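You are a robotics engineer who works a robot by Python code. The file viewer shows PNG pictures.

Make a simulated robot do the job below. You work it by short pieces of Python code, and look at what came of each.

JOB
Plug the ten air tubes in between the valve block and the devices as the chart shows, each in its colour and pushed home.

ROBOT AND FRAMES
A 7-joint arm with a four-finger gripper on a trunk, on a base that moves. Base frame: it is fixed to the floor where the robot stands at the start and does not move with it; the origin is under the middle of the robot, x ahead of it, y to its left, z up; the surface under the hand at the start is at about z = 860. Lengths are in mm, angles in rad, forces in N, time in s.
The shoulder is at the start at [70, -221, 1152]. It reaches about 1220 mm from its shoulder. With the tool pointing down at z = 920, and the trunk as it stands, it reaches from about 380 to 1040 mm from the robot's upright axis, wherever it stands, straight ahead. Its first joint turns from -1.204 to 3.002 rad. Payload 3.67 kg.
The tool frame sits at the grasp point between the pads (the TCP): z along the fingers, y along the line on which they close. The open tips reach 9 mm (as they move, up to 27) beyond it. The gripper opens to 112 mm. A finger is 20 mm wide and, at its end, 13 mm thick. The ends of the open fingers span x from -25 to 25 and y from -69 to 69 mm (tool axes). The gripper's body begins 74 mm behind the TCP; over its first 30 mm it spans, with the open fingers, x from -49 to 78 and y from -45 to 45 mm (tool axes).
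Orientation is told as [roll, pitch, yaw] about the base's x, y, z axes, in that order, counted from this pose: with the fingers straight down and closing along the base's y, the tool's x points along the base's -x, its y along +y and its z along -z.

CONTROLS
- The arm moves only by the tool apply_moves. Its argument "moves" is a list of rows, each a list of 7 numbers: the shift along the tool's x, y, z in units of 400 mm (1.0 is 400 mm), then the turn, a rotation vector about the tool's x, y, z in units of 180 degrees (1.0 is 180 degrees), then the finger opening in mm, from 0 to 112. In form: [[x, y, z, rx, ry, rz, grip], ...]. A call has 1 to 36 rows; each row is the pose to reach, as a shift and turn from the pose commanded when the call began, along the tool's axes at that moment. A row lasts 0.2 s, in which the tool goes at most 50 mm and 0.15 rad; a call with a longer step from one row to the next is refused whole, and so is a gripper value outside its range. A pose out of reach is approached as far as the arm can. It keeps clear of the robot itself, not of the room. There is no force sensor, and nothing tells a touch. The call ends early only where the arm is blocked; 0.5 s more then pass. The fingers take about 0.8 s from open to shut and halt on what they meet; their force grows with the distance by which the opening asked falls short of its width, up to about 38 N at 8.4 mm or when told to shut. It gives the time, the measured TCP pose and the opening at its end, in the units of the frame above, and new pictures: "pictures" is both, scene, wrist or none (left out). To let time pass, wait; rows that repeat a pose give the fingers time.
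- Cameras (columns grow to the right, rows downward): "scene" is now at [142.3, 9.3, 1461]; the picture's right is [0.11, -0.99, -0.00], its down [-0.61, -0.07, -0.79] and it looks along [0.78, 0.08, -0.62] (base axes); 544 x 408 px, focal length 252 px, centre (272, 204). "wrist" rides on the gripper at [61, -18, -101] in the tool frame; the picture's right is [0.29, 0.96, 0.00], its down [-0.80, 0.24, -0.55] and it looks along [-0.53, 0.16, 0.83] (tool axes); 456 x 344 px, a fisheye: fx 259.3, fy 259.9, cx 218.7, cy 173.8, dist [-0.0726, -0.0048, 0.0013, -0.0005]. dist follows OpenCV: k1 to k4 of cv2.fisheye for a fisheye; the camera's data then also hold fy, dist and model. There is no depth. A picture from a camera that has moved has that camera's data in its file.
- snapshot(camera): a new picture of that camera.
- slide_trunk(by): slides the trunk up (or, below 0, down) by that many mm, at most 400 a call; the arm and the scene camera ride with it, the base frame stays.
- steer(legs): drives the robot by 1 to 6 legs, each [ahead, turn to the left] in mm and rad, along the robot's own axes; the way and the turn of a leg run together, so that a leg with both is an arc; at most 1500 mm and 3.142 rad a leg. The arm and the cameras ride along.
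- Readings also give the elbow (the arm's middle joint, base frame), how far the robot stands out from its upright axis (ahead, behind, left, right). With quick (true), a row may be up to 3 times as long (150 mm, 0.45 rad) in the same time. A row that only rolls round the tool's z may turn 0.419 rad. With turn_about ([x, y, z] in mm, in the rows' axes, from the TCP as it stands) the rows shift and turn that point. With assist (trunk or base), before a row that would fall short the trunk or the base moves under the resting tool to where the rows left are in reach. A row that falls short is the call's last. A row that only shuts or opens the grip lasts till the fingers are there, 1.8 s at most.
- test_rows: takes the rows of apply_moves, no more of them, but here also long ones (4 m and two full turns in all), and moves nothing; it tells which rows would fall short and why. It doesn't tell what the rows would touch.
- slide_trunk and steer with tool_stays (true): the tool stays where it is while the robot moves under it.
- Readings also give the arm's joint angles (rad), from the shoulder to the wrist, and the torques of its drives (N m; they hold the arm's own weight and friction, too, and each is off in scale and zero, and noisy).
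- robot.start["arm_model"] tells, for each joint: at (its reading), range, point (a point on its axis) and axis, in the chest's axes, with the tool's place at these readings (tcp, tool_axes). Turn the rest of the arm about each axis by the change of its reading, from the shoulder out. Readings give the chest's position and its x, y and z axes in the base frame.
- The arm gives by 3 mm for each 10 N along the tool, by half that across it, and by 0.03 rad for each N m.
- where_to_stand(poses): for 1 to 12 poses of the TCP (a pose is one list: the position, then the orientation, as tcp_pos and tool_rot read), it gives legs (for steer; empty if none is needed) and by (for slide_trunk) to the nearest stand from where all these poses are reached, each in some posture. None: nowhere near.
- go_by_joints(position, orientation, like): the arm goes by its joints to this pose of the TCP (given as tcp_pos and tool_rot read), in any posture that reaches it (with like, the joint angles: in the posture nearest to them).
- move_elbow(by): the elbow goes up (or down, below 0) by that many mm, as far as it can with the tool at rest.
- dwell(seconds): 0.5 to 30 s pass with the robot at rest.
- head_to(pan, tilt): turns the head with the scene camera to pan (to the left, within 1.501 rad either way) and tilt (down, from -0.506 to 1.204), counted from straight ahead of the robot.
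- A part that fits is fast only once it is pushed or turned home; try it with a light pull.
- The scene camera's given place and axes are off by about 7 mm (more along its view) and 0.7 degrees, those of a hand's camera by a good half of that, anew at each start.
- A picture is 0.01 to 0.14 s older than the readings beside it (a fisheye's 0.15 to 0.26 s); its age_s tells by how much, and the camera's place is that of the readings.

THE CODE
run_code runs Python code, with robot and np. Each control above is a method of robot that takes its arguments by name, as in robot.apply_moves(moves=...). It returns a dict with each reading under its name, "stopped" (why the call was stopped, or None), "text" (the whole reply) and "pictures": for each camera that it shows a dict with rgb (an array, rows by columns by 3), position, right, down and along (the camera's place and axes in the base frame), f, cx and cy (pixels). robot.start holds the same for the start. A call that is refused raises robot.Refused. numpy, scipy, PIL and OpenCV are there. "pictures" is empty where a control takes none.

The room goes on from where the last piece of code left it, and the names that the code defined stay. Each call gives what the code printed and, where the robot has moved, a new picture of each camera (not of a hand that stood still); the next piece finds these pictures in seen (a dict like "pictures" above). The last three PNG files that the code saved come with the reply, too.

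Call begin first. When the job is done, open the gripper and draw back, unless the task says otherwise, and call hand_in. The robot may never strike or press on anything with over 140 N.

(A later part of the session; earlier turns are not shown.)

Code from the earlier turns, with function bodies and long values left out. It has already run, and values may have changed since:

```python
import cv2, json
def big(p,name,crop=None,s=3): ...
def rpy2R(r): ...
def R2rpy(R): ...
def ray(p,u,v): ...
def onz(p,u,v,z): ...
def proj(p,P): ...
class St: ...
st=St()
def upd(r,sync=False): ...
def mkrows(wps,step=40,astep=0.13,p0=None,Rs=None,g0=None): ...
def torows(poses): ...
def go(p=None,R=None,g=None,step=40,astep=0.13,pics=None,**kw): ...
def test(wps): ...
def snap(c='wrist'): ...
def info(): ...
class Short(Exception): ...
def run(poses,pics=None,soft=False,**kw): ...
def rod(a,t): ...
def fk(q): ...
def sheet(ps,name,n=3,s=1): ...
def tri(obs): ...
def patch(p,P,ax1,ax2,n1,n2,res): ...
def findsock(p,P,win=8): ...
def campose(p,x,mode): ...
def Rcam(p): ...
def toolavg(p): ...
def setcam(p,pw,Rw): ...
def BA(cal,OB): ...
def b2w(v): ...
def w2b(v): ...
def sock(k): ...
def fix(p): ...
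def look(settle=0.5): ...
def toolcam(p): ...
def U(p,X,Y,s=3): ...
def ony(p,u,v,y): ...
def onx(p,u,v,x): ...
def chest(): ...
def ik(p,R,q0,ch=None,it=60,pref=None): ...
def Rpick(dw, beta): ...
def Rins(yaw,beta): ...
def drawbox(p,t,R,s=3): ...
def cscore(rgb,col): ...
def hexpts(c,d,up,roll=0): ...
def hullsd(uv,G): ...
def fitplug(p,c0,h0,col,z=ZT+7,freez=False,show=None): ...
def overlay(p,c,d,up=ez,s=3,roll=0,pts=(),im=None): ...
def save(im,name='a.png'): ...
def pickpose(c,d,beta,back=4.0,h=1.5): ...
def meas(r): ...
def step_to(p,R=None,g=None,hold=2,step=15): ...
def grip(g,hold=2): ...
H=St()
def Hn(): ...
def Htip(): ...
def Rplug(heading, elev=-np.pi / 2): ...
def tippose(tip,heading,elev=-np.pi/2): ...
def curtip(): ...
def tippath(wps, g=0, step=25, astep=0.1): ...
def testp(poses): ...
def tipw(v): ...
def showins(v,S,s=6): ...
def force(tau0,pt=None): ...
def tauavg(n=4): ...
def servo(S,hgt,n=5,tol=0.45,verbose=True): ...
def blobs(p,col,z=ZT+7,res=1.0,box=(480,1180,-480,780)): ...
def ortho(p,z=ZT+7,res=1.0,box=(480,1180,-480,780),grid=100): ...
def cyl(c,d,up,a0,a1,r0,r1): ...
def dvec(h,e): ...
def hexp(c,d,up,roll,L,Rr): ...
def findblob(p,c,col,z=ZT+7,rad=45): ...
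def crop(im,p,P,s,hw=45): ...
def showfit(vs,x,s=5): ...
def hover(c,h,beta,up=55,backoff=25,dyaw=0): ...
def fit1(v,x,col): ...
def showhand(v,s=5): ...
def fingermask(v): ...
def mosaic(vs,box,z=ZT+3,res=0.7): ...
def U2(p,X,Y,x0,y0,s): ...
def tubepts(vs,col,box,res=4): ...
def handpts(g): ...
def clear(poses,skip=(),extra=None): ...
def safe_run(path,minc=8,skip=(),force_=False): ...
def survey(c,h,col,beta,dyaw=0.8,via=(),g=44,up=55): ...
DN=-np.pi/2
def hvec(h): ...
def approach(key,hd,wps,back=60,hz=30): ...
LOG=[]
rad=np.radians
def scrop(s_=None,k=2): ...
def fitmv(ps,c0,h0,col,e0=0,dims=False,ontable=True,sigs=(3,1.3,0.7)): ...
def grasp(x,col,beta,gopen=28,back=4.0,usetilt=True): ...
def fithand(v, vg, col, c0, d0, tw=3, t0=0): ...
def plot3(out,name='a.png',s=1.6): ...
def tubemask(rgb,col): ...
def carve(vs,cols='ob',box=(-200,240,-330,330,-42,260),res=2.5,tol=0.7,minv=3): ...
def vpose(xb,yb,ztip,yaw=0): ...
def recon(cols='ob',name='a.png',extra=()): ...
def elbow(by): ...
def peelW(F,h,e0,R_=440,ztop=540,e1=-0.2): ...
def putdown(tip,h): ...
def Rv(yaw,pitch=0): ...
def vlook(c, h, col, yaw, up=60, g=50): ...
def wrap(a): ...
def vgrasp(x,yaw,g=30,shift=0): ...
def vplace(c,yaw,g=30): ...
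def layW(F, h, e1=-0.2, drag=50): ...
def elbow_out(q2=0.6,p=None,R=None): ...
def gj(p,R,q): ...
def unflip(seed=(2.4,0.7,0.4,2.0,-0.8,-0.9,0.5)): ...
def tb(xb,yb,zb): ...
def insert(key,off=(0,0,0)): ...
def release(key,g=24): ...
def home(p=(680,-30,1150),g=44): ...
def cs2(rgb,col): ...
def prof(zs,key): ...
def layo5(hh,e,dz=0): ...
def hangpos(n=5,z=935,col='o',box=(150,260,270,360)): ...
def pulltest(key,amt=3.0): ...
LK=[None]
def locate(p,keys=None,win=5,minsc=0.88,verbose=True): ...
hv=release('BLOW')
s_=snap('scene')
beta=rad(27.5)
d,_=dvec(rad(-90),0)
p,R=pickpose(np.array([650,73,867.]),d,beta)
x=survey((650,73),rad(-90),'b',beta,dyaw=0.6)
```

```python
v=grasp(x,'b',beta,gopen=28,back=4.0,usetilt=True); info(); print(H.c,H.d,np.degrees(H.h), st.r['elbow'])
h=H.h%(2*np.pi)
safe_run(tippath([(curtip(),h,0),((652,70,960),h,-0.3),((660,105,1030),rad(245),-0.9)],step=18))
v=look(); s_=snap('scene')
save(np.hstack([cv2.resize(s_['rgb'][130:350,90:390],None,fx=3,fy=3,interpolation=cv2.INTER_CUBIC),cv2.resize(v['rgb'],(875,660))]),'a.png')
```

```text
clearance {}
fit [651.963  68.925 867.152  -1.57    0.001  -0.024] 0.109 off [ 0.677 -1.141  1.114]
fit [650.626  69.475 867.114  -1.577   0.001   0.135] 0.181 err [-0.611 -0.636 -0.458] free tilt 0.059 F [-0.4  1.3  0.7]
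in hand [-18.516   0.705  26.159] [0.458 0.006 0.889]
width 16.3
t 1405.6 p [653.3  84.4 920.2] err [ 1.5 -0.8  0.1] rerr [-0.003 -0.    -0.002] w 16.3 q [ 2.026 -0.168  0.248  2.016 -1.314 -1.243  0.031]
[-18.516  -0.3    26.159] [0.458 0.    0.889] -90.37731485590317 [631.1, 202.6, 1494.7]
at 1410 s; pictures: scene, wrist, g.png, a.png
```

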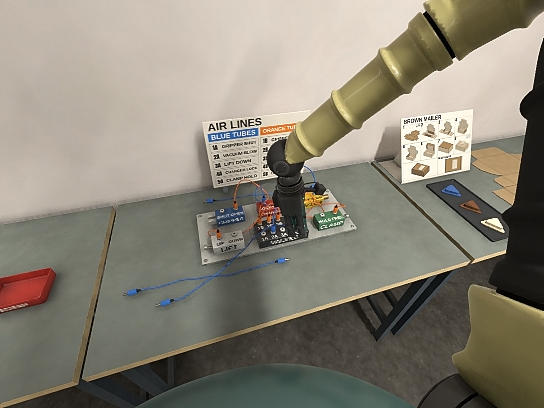

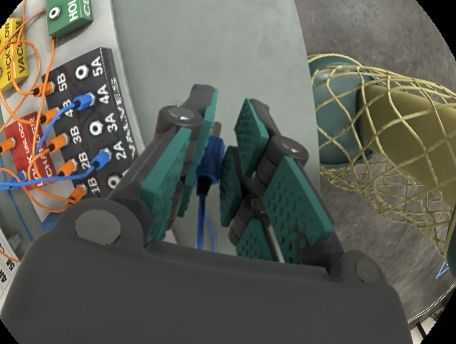

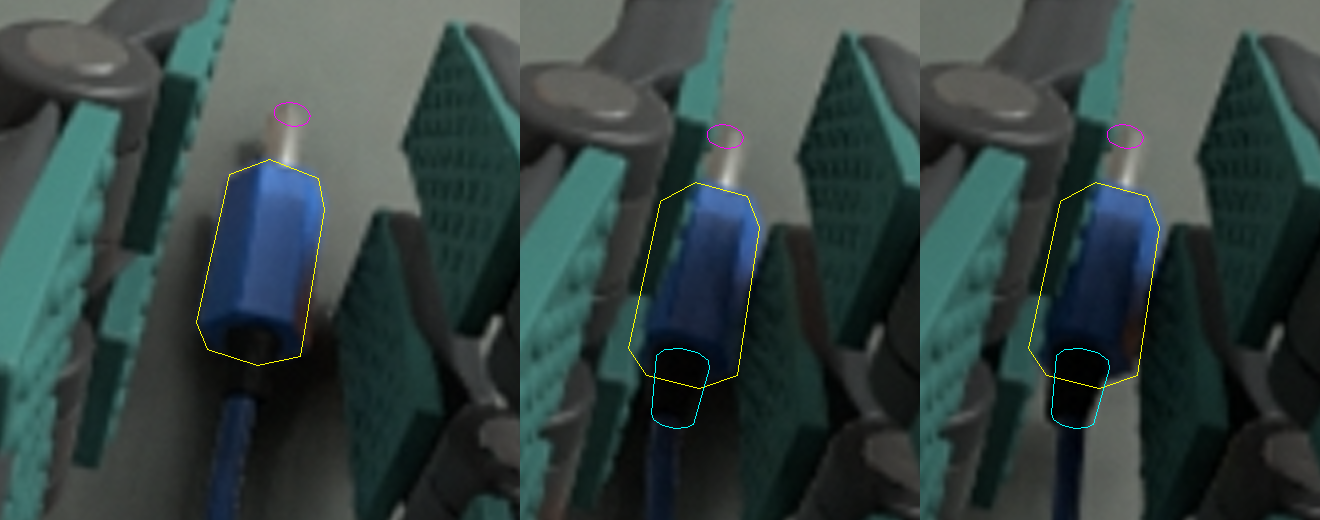

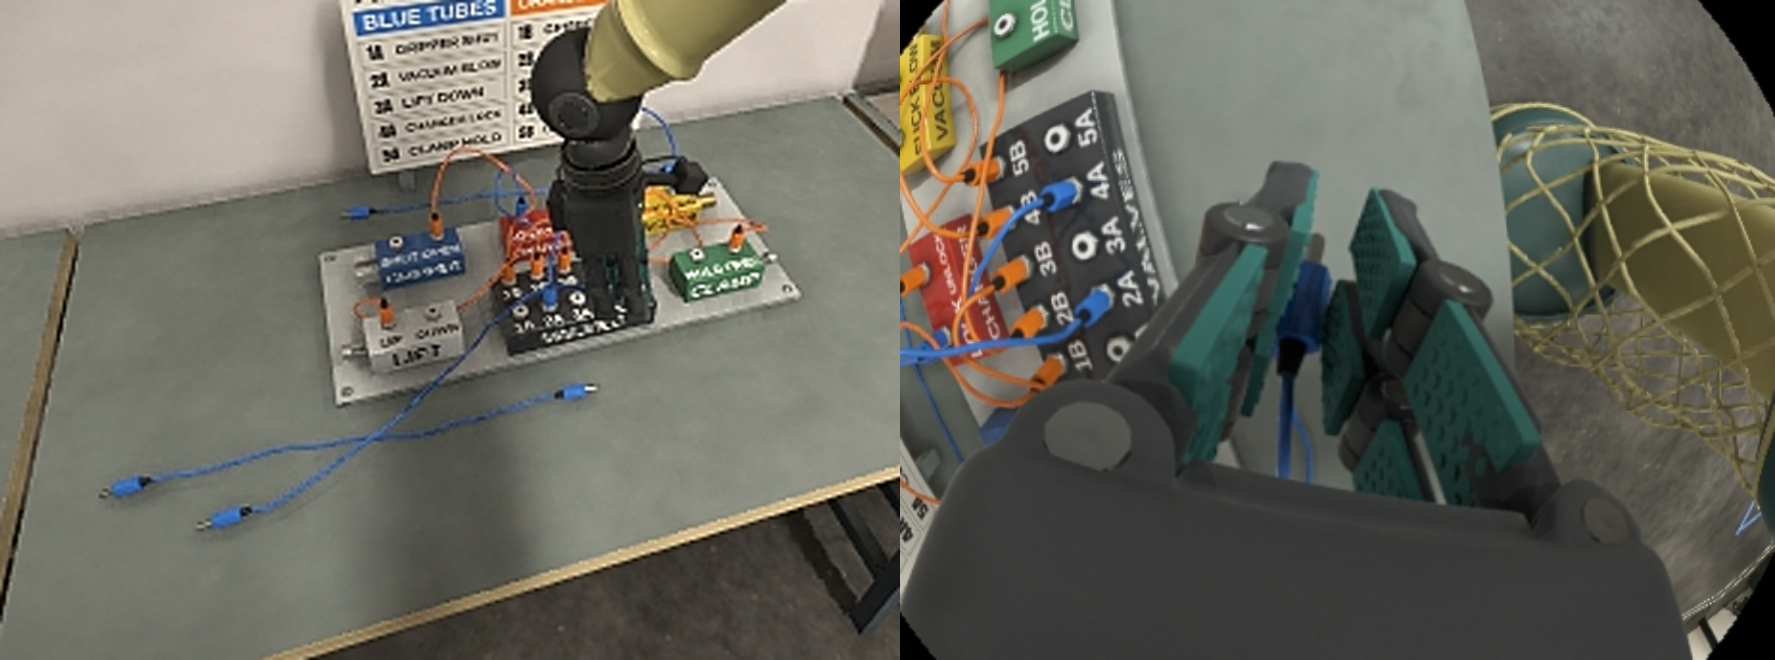

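```python
H.c=np.array([-18.25,-0.3,26.6])
hd=rad(183); S=sock('1A')
for hh in (170,183,195): print(hh, clear([(*tippose(S-[0,0,16.3],rad(hh)),24)],('1A',)))
v=approach('1A',hd,[(curtip(),rad(245),-0.9),((690,130,1005),rad(210),-1.3),(S+hvec(hd)*70+[0,-10,55],hd,DN)],back=35,hz=32)
```

```text
170 {'p2A': 2.1, 'valves': 6.4, 'p1B': 38.1, 'plate': 39.0}
183 {'p2A': 2.8, 'valves': 9.9, 'plate': 39.0}
195 {'p2A': 2.9, 'valves': 4.6, 'p2B': 36.5, 'p3A': 37.7}
locate ['1A', '3A', '5A', 'DOWN'] dx [ 0.2  0.2 -0.2] [-0.001 -0.    -0.002] px 0.06
t 1415.2 p [768.2 171.4 974. ] err [ 2.1 -3.7 -0.4] rerr [-0.001  0.003 -0.001] w 15.9 q [ 2.196  0.447  0.457  2.178 -2.231 -0.658  1.941]
tip-sock [ 1.436 -3.944 11.494]
home clearance {'p2A': 6.8, 'valves': 9.9, 'plate': 39.0} open {'p2A': 2.8, 'valves': 9.9, 'plate': 39.0}
at 1415 s; pictures: scene, wrist, a.png
```

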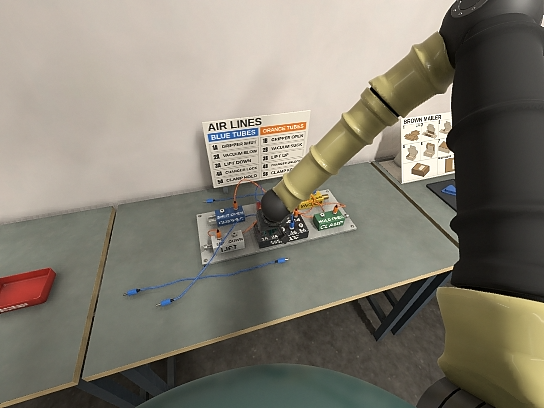

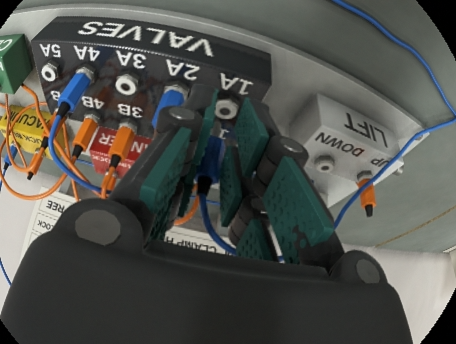

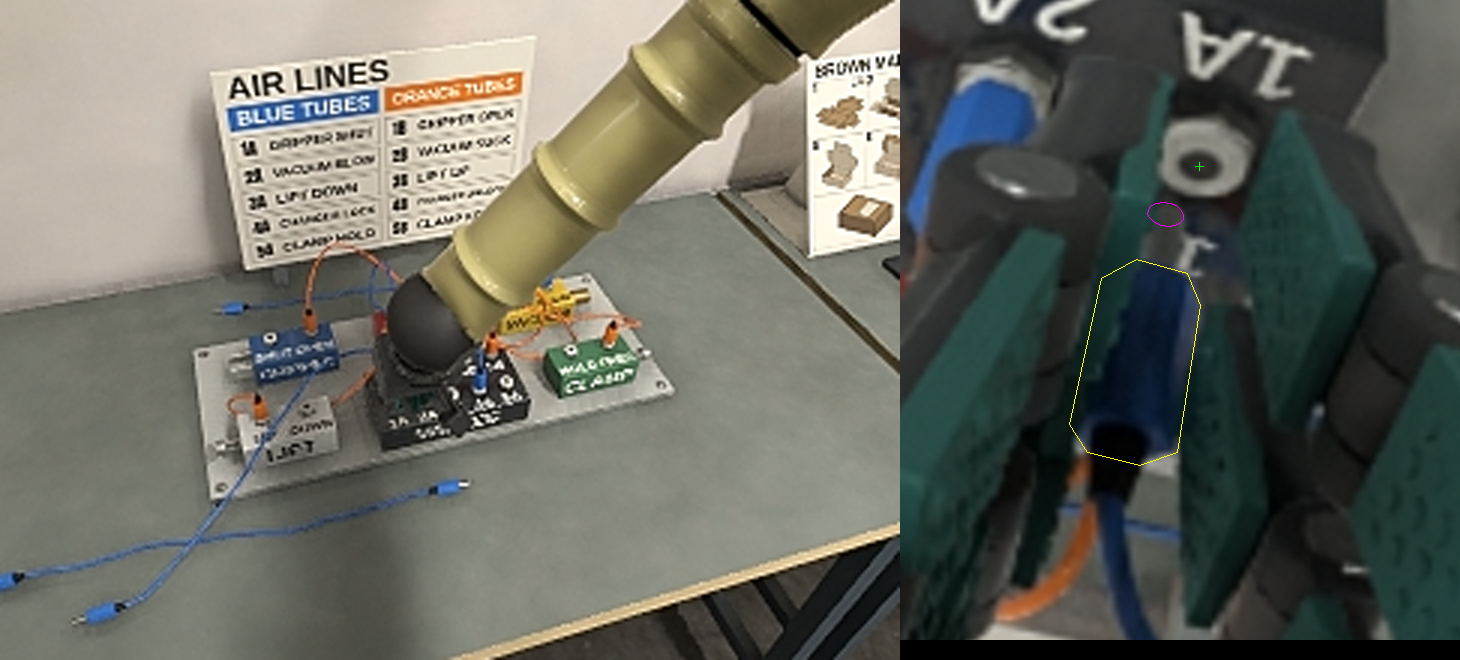

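```python
LK[0]=['3A','5A','DOWN','HOLD','SHUT']
ok=insert('1A'); info()
```

```text
servo 3 [-0.2  0.4 -0.3]
0.7/0N -0.9/0N -1.7/3N -5.2/0N -8.6/-0N -10.7/6N -14.0/9N -16.2/7N -16.2/12N | tip [  0.1   0.3 -16.2] w 15.9 n 2
pull: tip [ -0.    0.3 -16.4] F [ 3.7 -2.3 -9.8]
-20.2:-16.5/6N -25.2:-16.4/15N -17.2:-16.3/1N
OK
t 1433.7 p [766.2 175.2 946.2] err [ 1.4 -3.4  0.4] rerr [-0.004 -0.004 -0.005] w 15.9 q [ 2.128  0.447  0.476  2.162 -2.3   -0.695  1.991]
at 1434 s; pictures: scene, wrist, i.png
```

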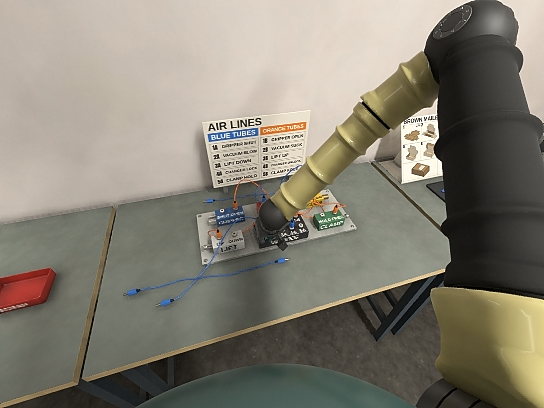

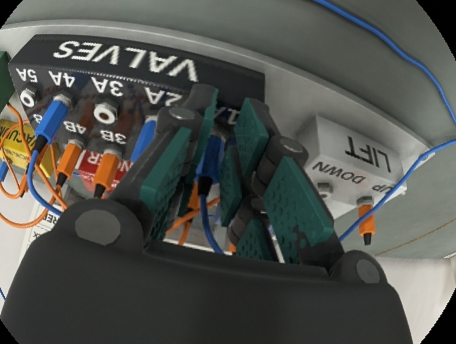

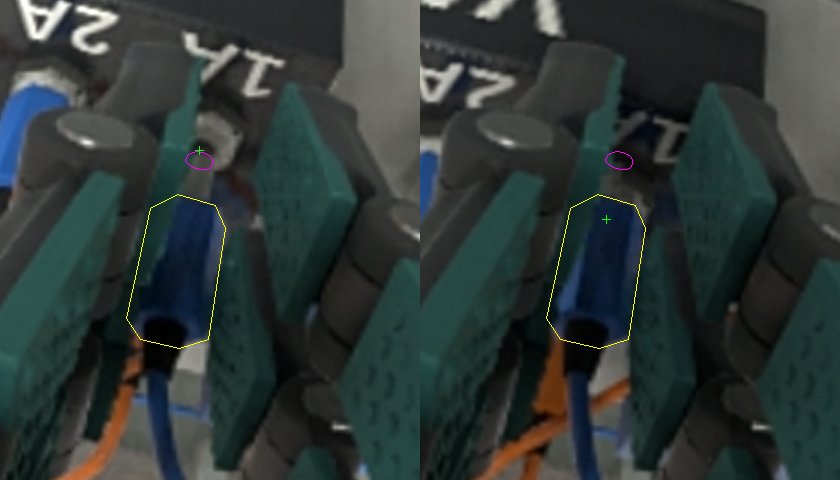

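```python
hv=release('1A',g=22); go(st.cp+hv*50+[0,0,20],step=15); go(st.cp+hv*30+[0,0,110]); LK[0]=None
home()
s_=snap('scene'); info()
save(scrop(s_,4),'a.png'); save(ortho(s_,res=1.2),'b.png')
```

```text
t 1441.3 p [ 677.4  -32.5 1151. ] err [-2.6 -2.5  1. ] rerr [ 0.003  0.002 -0.002] w 43.4 q [ 2.735  0.792  0.206  2.155 -1.063 -0.967  0.684]
at 1441 s; pictures: scene, wrist, i.png, a.png, b.png
```

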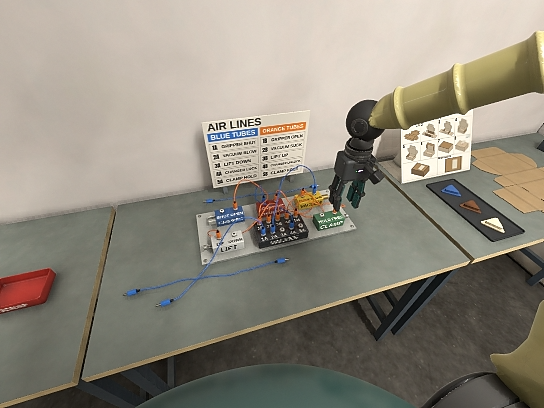

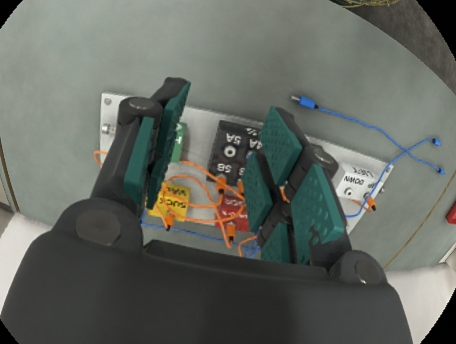

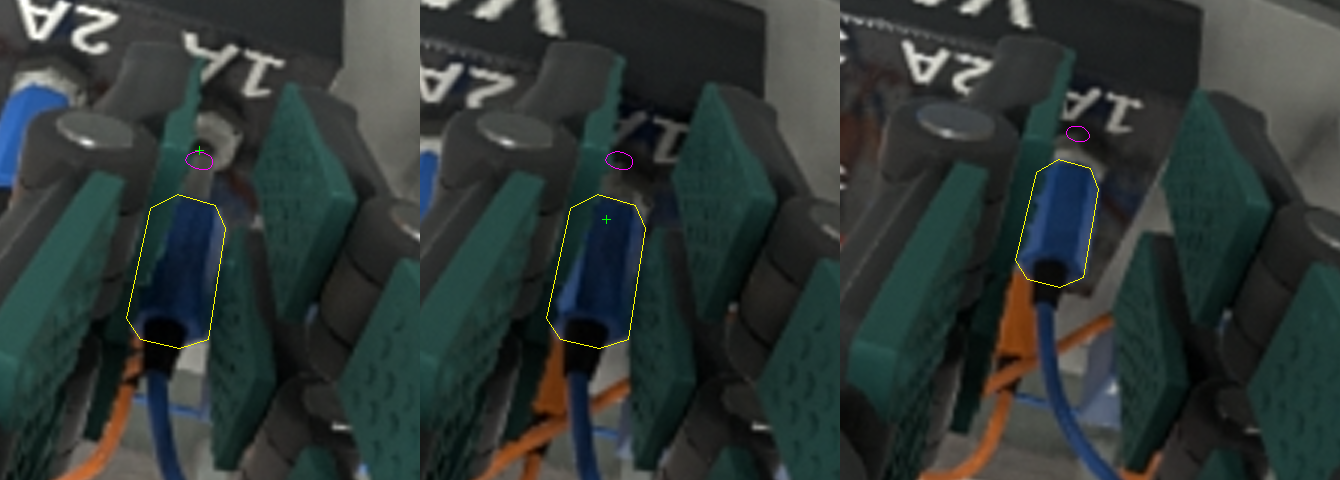

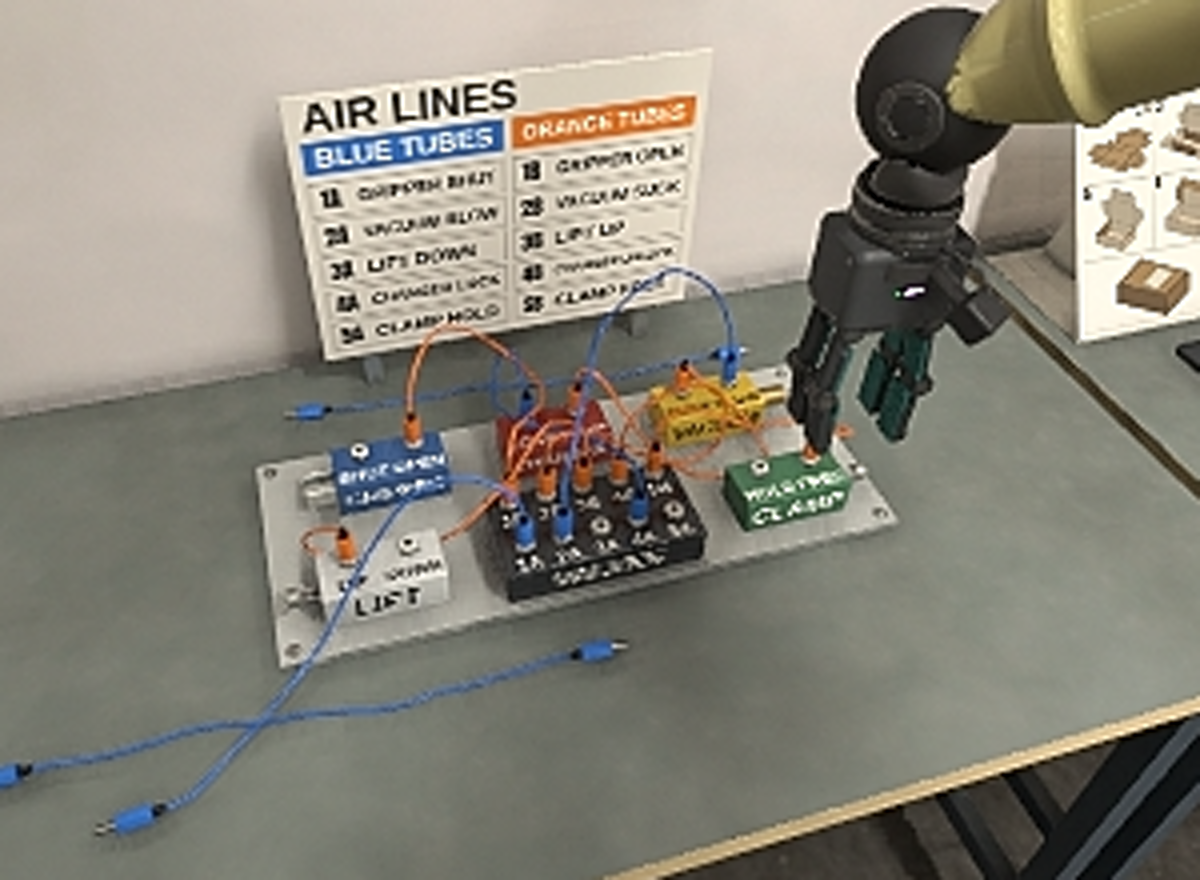

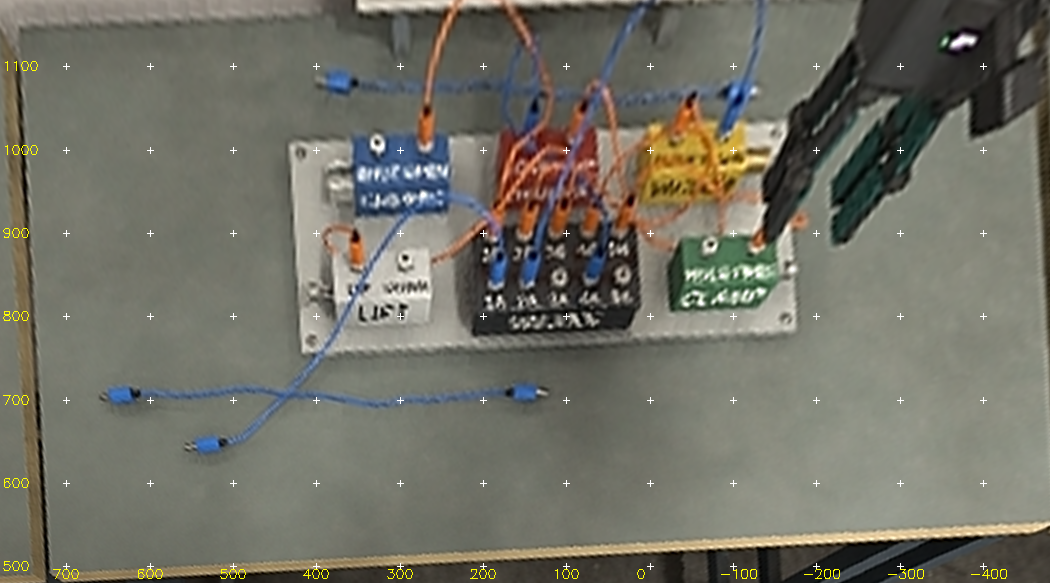

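```python
beta=rad(28)
x=survey((640,518),rad(97),'b',beta,dyaw=-0.6,via=[((640,350,1150),Rv(0,0))])
info(); print(st.r['elbow'])
```

```text
blob [636.269 515.874 867.   ]
fit [636.445 515.114 867.018   1.721   0.     -0.022] 0.097
grasp clearance {'table': 1.5} every row is in reach
t 1452.1 p [641.8 472.4 949. ] err [ 3.4 -2.1 -2. ] rerr [-0.002  0.004 -0.006] w 43.4 q [ 1.487  0.581  1.131  1.993 -0.674 -0.253  1.852]
[612.4, -152.6, 1254.8]
at 1452 s; pictures: scene, wrist, a.png
```

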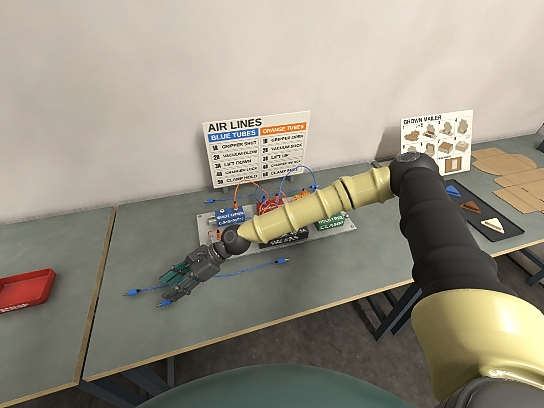

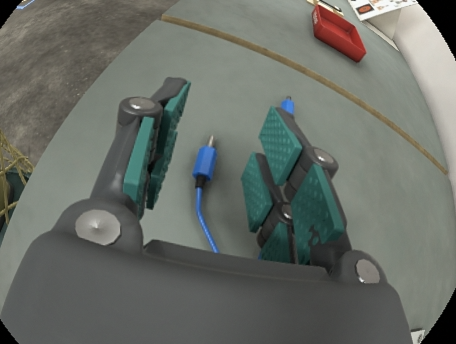

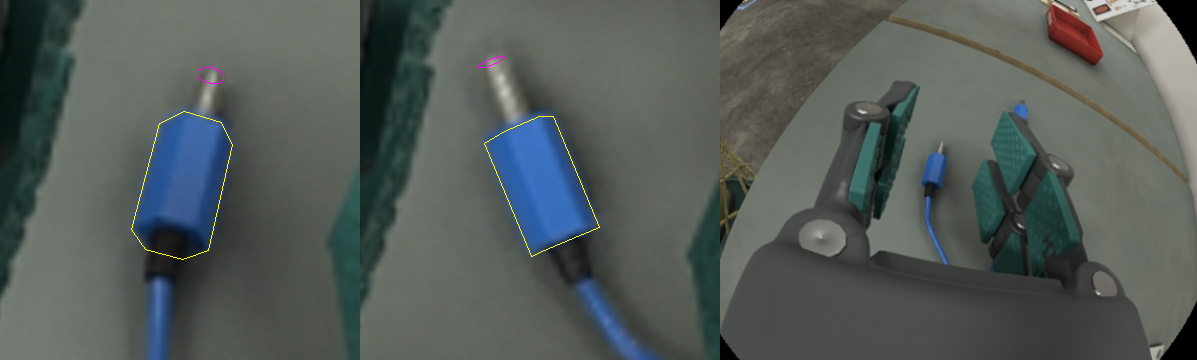

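```python
elbow(170); info()
v=grasp(x,'b',beta,gopen=28,back=4.0,usetilt=True); info(); print(H.c,H.d,np.degrees(H.h), st.r['elbow'])
```

```text
elbow [632.3, -115.6, 1322.2] None [ 1.6    0.497  0.939  1.967  0.127 -0.206  1.096]
t 1454.7 p [641.8 472.4 949.1] err [ 3.4 -2.1 -1.9] rerr [-0.002  0.003 -0.008] w 43.4 q [ 1.6    0.497  0.939  1.967  0.127 -0.206  1.096]
clearance {}
fit [637.124 515.556 867.143   1.713   0.001  -0.066] 0.155 off [ 3.712 -0.855 -1.453]
fit [636.332 514.757 867.223   1.715   0.001  -0.038] 0.148 err [ 0.002 -0.495  0.661] free tilt 0.048 F [ 0.4 -2.2  1.2]
in hand [-18.661  -0.891  27.649] [ 0.475 -0.004  0.88 ]
width 16.0
t 1460.1 p [637.3 499.4 921.5] err [ 1.4 -1.8 -1.3] rerr [-0.006 -0.002 -0.002] w 16.0 q [ 1.522  0.461  0.979  1.943  0.145 -0.117  1.068]
[-18.661  -0.3    27.649] [0.475 0.    0.88 ] 98.27314437384868 [633.7, -98.1, 1285.4]
at 1460 s; pictures: scene, wrist, g.png
```

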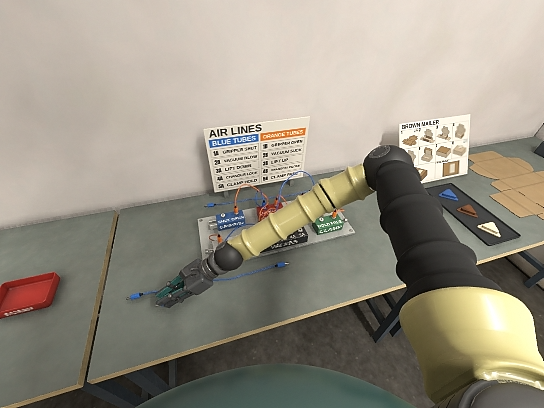

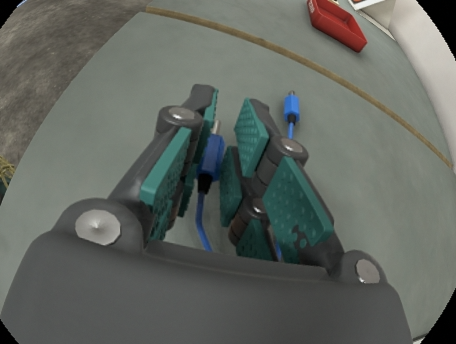

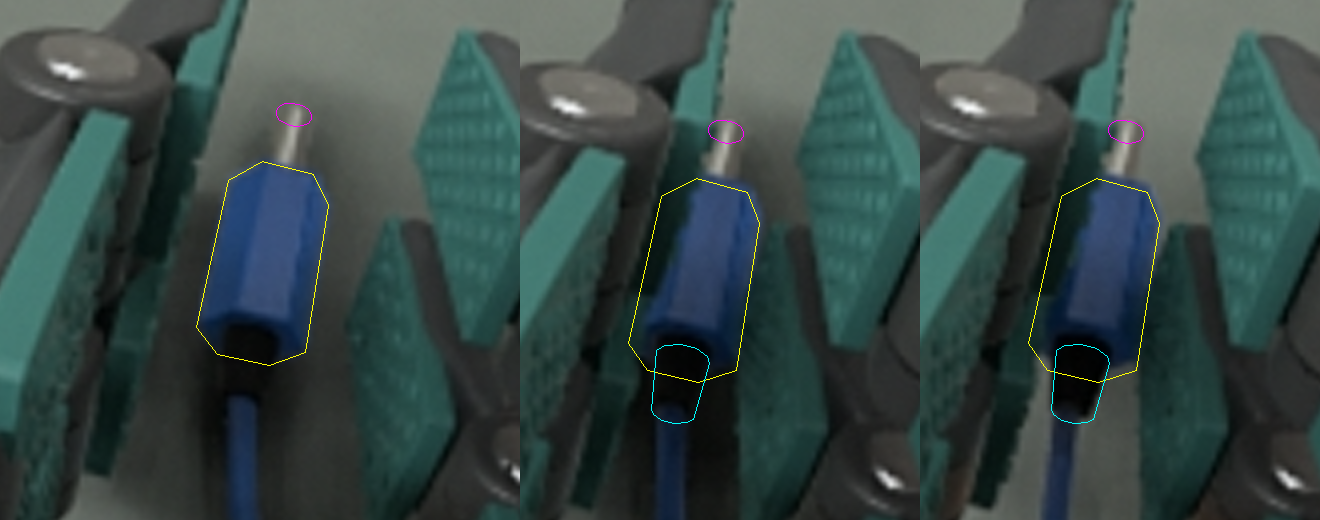

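```python
ims=[]
for (v0,vg,xx) in LOG[-4:]:
    c=vg['rgb'][112:200,180:240]; c=cv2.resize(c,None,fx=6,fy=6,interpolation=cv2.INTER_CUBIC).copy()
    c=np.clip((c/255.)**0.6*255,0,255).astype(np.uint8)
    for yy in range(0,528,60): cv2.line(c,(0,yy),(360,yy),(255,255,255),1)
    ims.append(c); print(v0['R'].T@(xx[:3]-v0['t']))
save(np.hstack(ims),'a.png')
```

```text
[-17.277  -1.302  27.566]
[-17.573   0.199  27.276]
[-18.516   0.705  26.159]
[-18.661  -0.891  27.649]
at 1460 s; pictures: a.png
```

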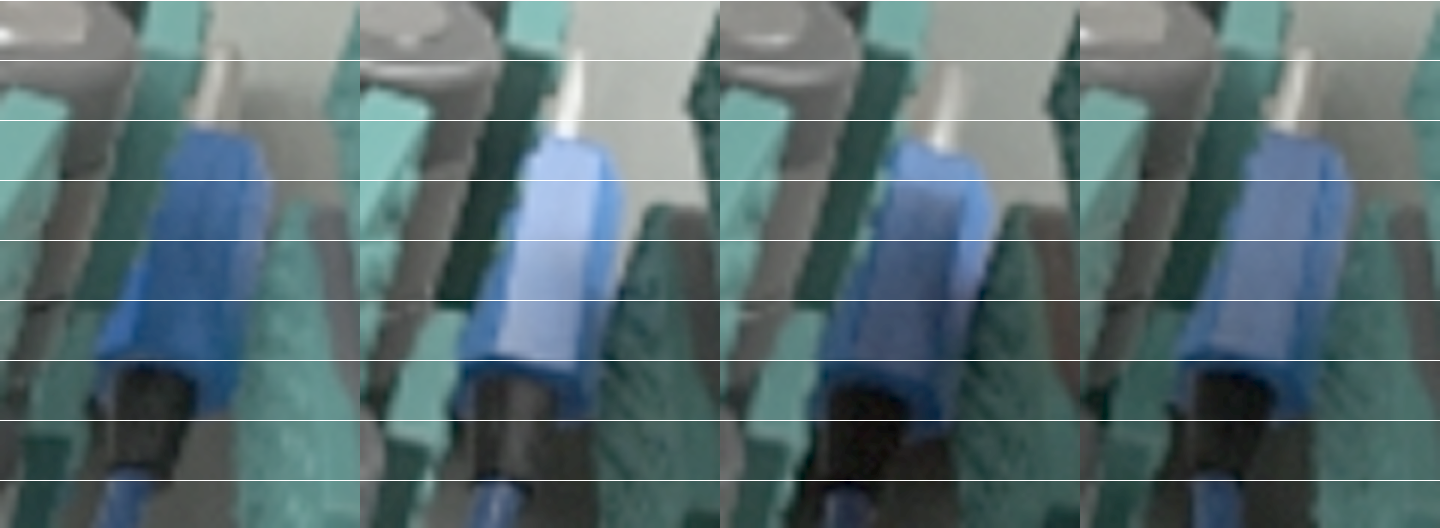

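```python
H.c=np.array([-17.85,-0.3,27.9])
h=H.h; hd=rad(100)
W=[(curtip(),h,0),((650,520,980),h,-0.2),((720,500,1080),h,-0.7),((840,490,1090),h,-1.2),((950,460,1040),hd,DN),((975,420,985),hd,DN)]
pa=tippath(W,step=20); print(testp(pa),clear(pa))
safe_run(pa)
v=look(); s_=snap('scene'); info()
save(np.hstack([scrop(s_,3),cv2.resize(v['rgb'],(875,660))]),'a.png')
```

```text
every row is in reach {}
t 1468.9 p [ 973.3  446.8 1030. ] err [ 3.  -1.8 -0.1] rerr [-0.004 -0.001 -0.005] w 16.0 q [ 1.871 -0.269  0.6    0.958 -1.    -1.351  2.344]
at 1469 s; pictures: scene, wrist, a.png
```

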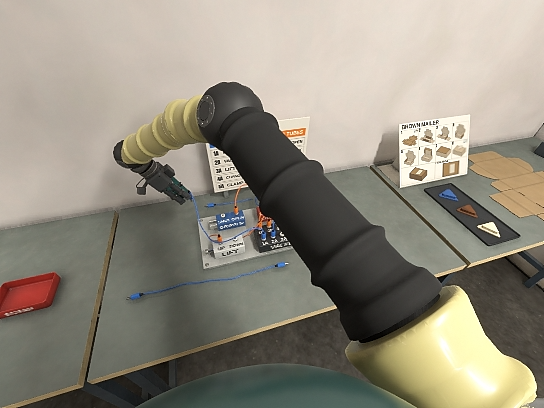

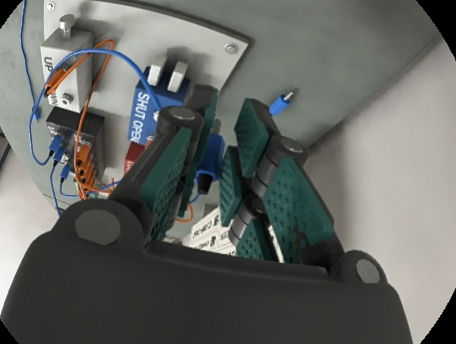

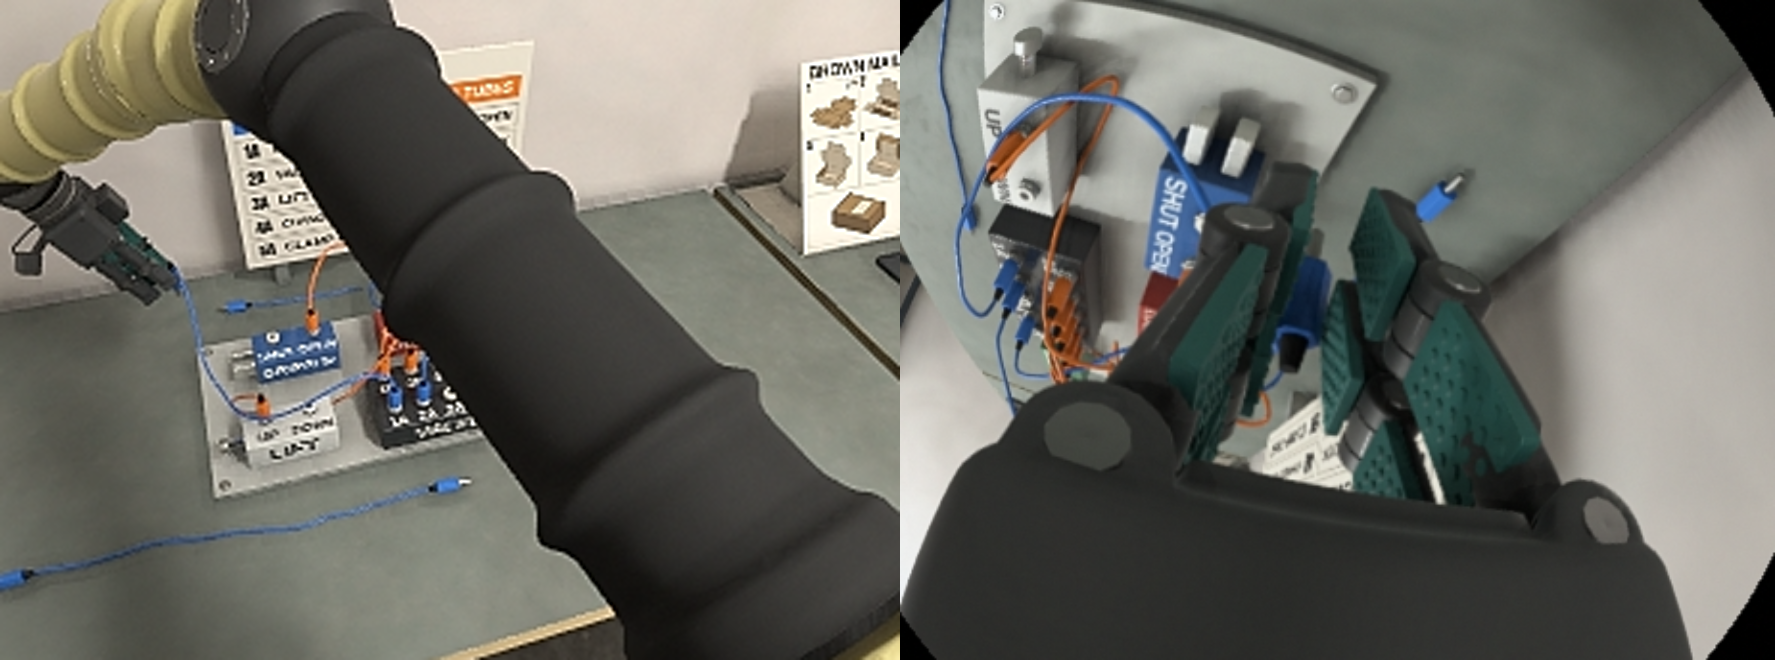

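```python
W=[(curtip(),hd,DN),((940,420,1080),hd,DN),((930,405,1170),hd,DN),((945,400,1195),hd,DN)]
pa=tippath(W,step=15); print(testp(pa),clear(pa))
safe_run(pa)
v=look(); s_=snap('scene'); info()
save(np.hstack([scrop(s_,3),cv2.resize(v['rgb'],(875,660))]),'a.png')
```

```text
every row is in reach {}
t 1473.1 p [ 942.6  425.1 1237.7] err [ 2.3 -3.5 -2.4] rerr [-0.004 -0.001 -0.007] w 16.0 q [ 2.166 -0.169  0.71   1.129 -0.93  -1.491  2.297]
at 1473 s; pictures: scene, wrist, a.png
```

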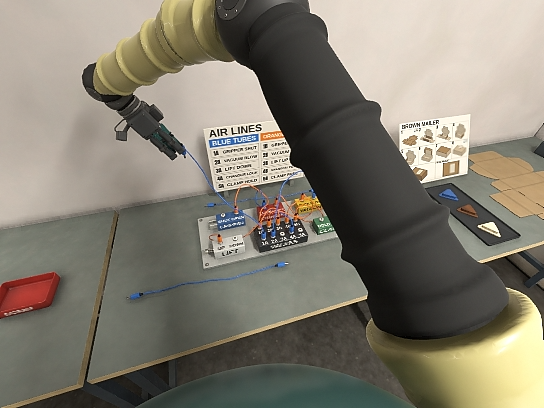

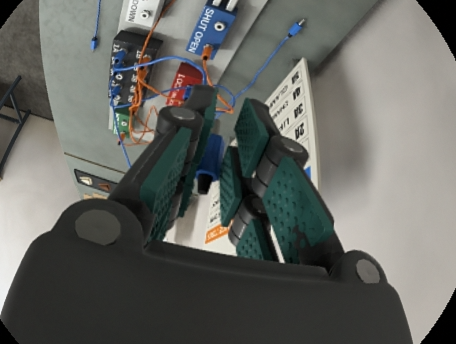

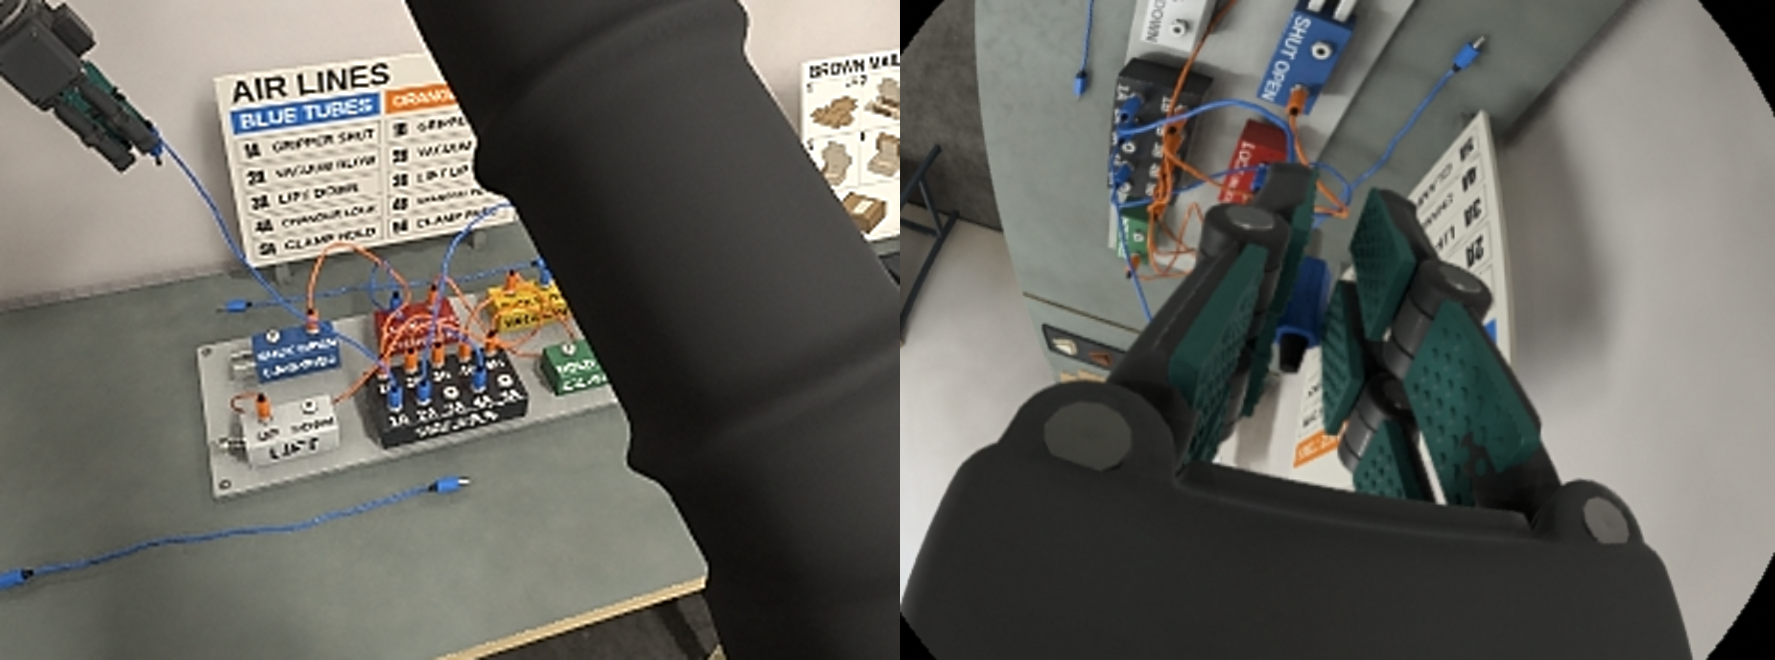

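```python
hd=rad(90)
W=[(curtip(),rad(100),DN),((955,390,1130),hd,DN),((945,380,1060),hd,DN),((925,375,1000),hd,DN),((915,370,965),hd,DN)]
pa=tippath(W,step=15); print(testp(pa),clear(pa))
safe_run(pa)
v=look(); s_=snap('scene'); info()
save(np.hstack([scrop(s_,3),cv2.resize(v['rgb'],(875,660))]),'a.png')
```

```text
every row is in reach {}
t 1478.7 p [ 918.   395.1 1010.2] err [ 2.7 -3.9  0.1] rerr [-0.006  0.    -0.005] w 16.0 q [ 1.943 -0.197  0.572  1.194 -0.955 -1.286  2.571]
at 1479 s; pictures: scene, wrist, a.png
```

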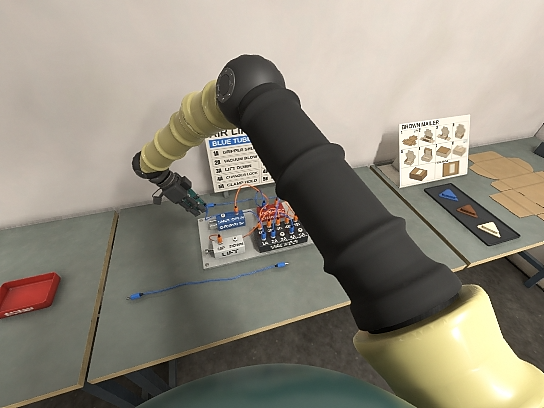

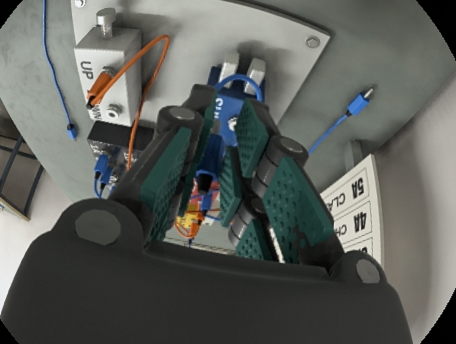

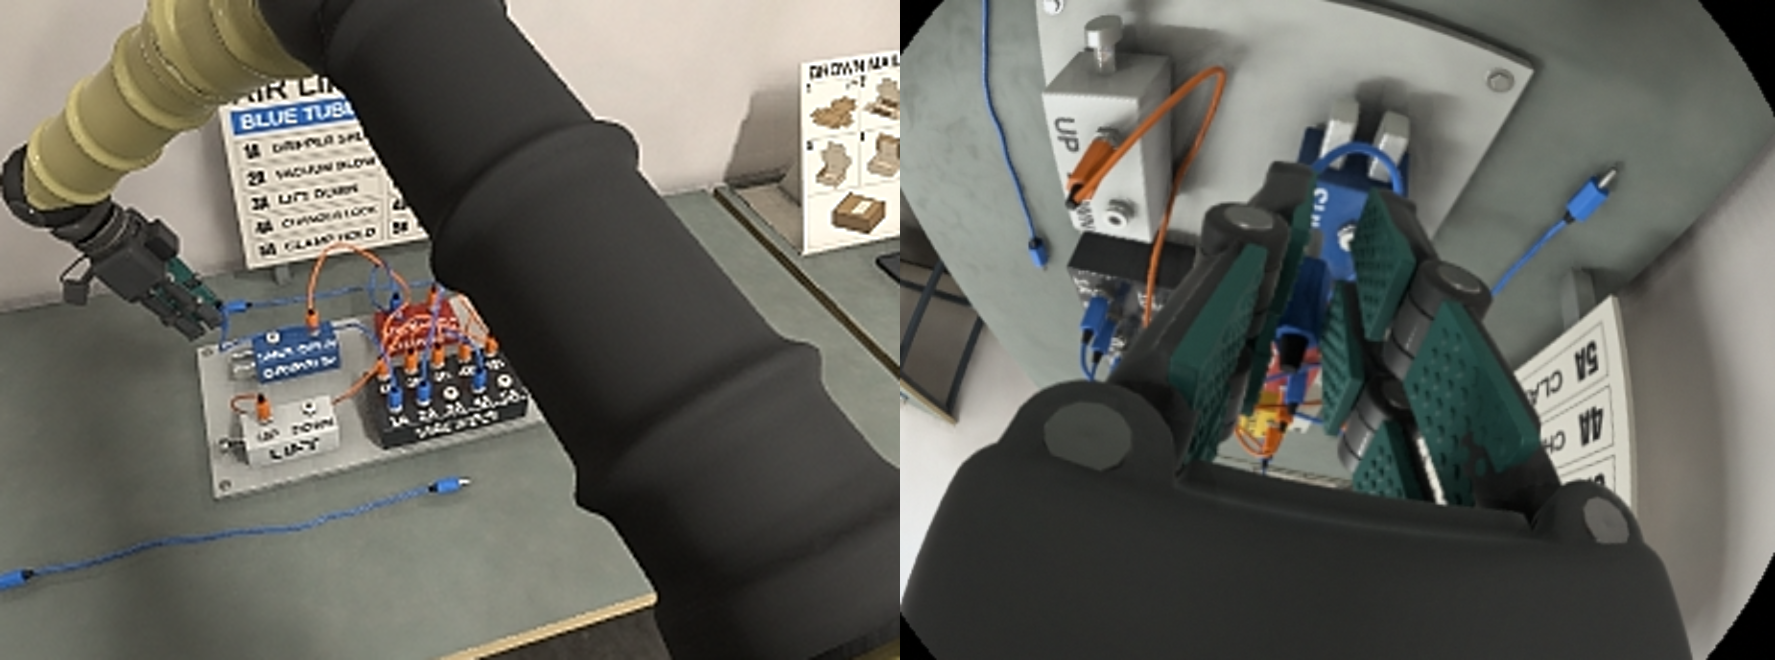

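```python
W=[(curtip(),hd,DN),((895,430,985),hd,DN),((900,510,970),hd,DN),((910,525,910),hd,DN)]
pa=tippath(W,step=15); print(testp(pa),clear(pa))
safe_run(pa)
v=look(); s_=snap('scene'); info()
save(np.hstack([cv2.resize(s_['rgb'][110:330,90:390],None,fx=3,fy=3,interpolation=cv2.INTER_CUBIC),cv2.resize(v['rgb'],(875,660))]),'a.png')
```

```text
every row is in reach {}
t 1482.7 p [914.1 551.9 955.4] err [ 3.8 -2.1  0.3] rerr [-0.008  0.    -0.005] w 16.0 q [ 1.674 -0.401  0.696  0.75  -1.058 -1.492  2.567]
at 1483 s; pictures: scene, wrist, a.png
```

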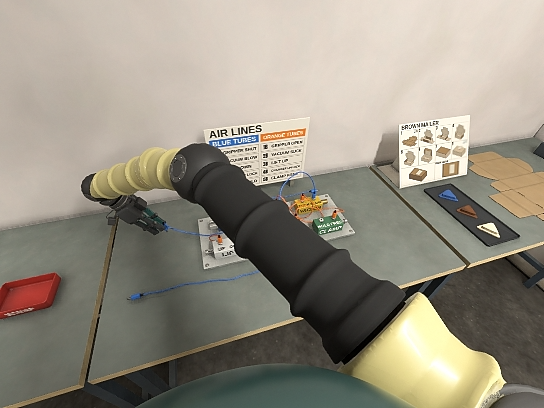

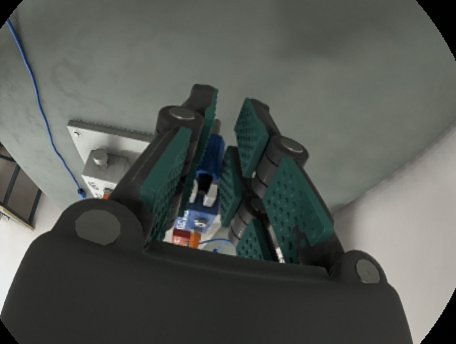

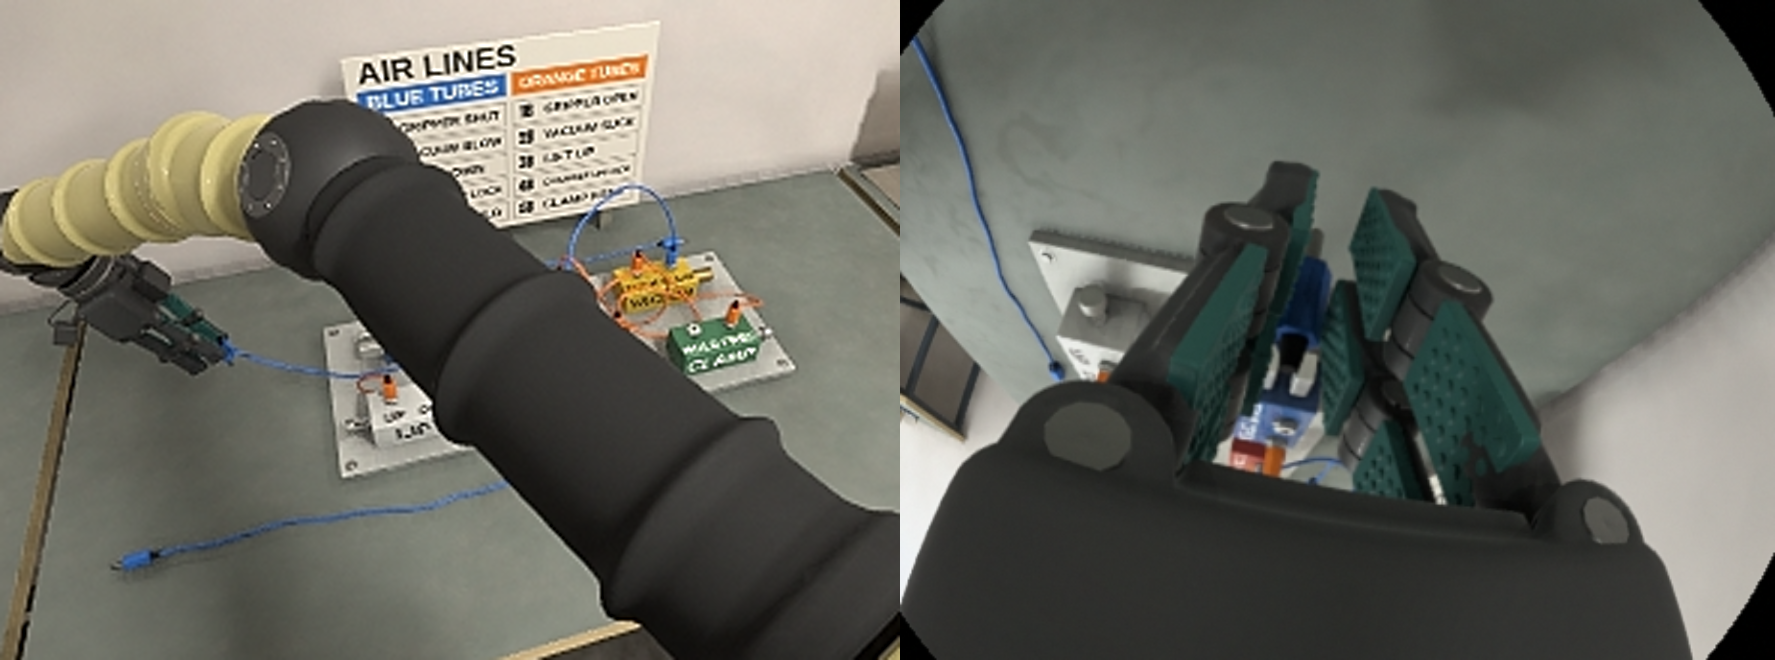

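```python
W=[(curtip(),hd,DN),((910,470,900),hd,DN),((915,425,915),hd,DN),((930,395,942),hd,DN),((944,355,945),hd,DN)]
pa=tippath(W,step=12); print(testp(pa),clear(pa))
safe_run(pa)
v=look(); s_=snap('scene'); info()
save(np.hstack([cv2.resize(s_['rgb'][110:330,90:390],None,fx=3,fy=3,interpolation=cv2.INTER_CUBIC),cv2.resize(v['rgb'],(875,660))]),'a.png')
```

```text
every row is in reach {}
t 1487.1 p [948.5 382.2 989.6] err [ 4.2 -1.8 -0.5] rerr [-0.006  0.    -0.005] w 16.0 q [ 1.843 -0.138  0.665  1.098 -1.093 -1.361  2.557]
at 1487 s; pictures: scene, wrist, a.png
```

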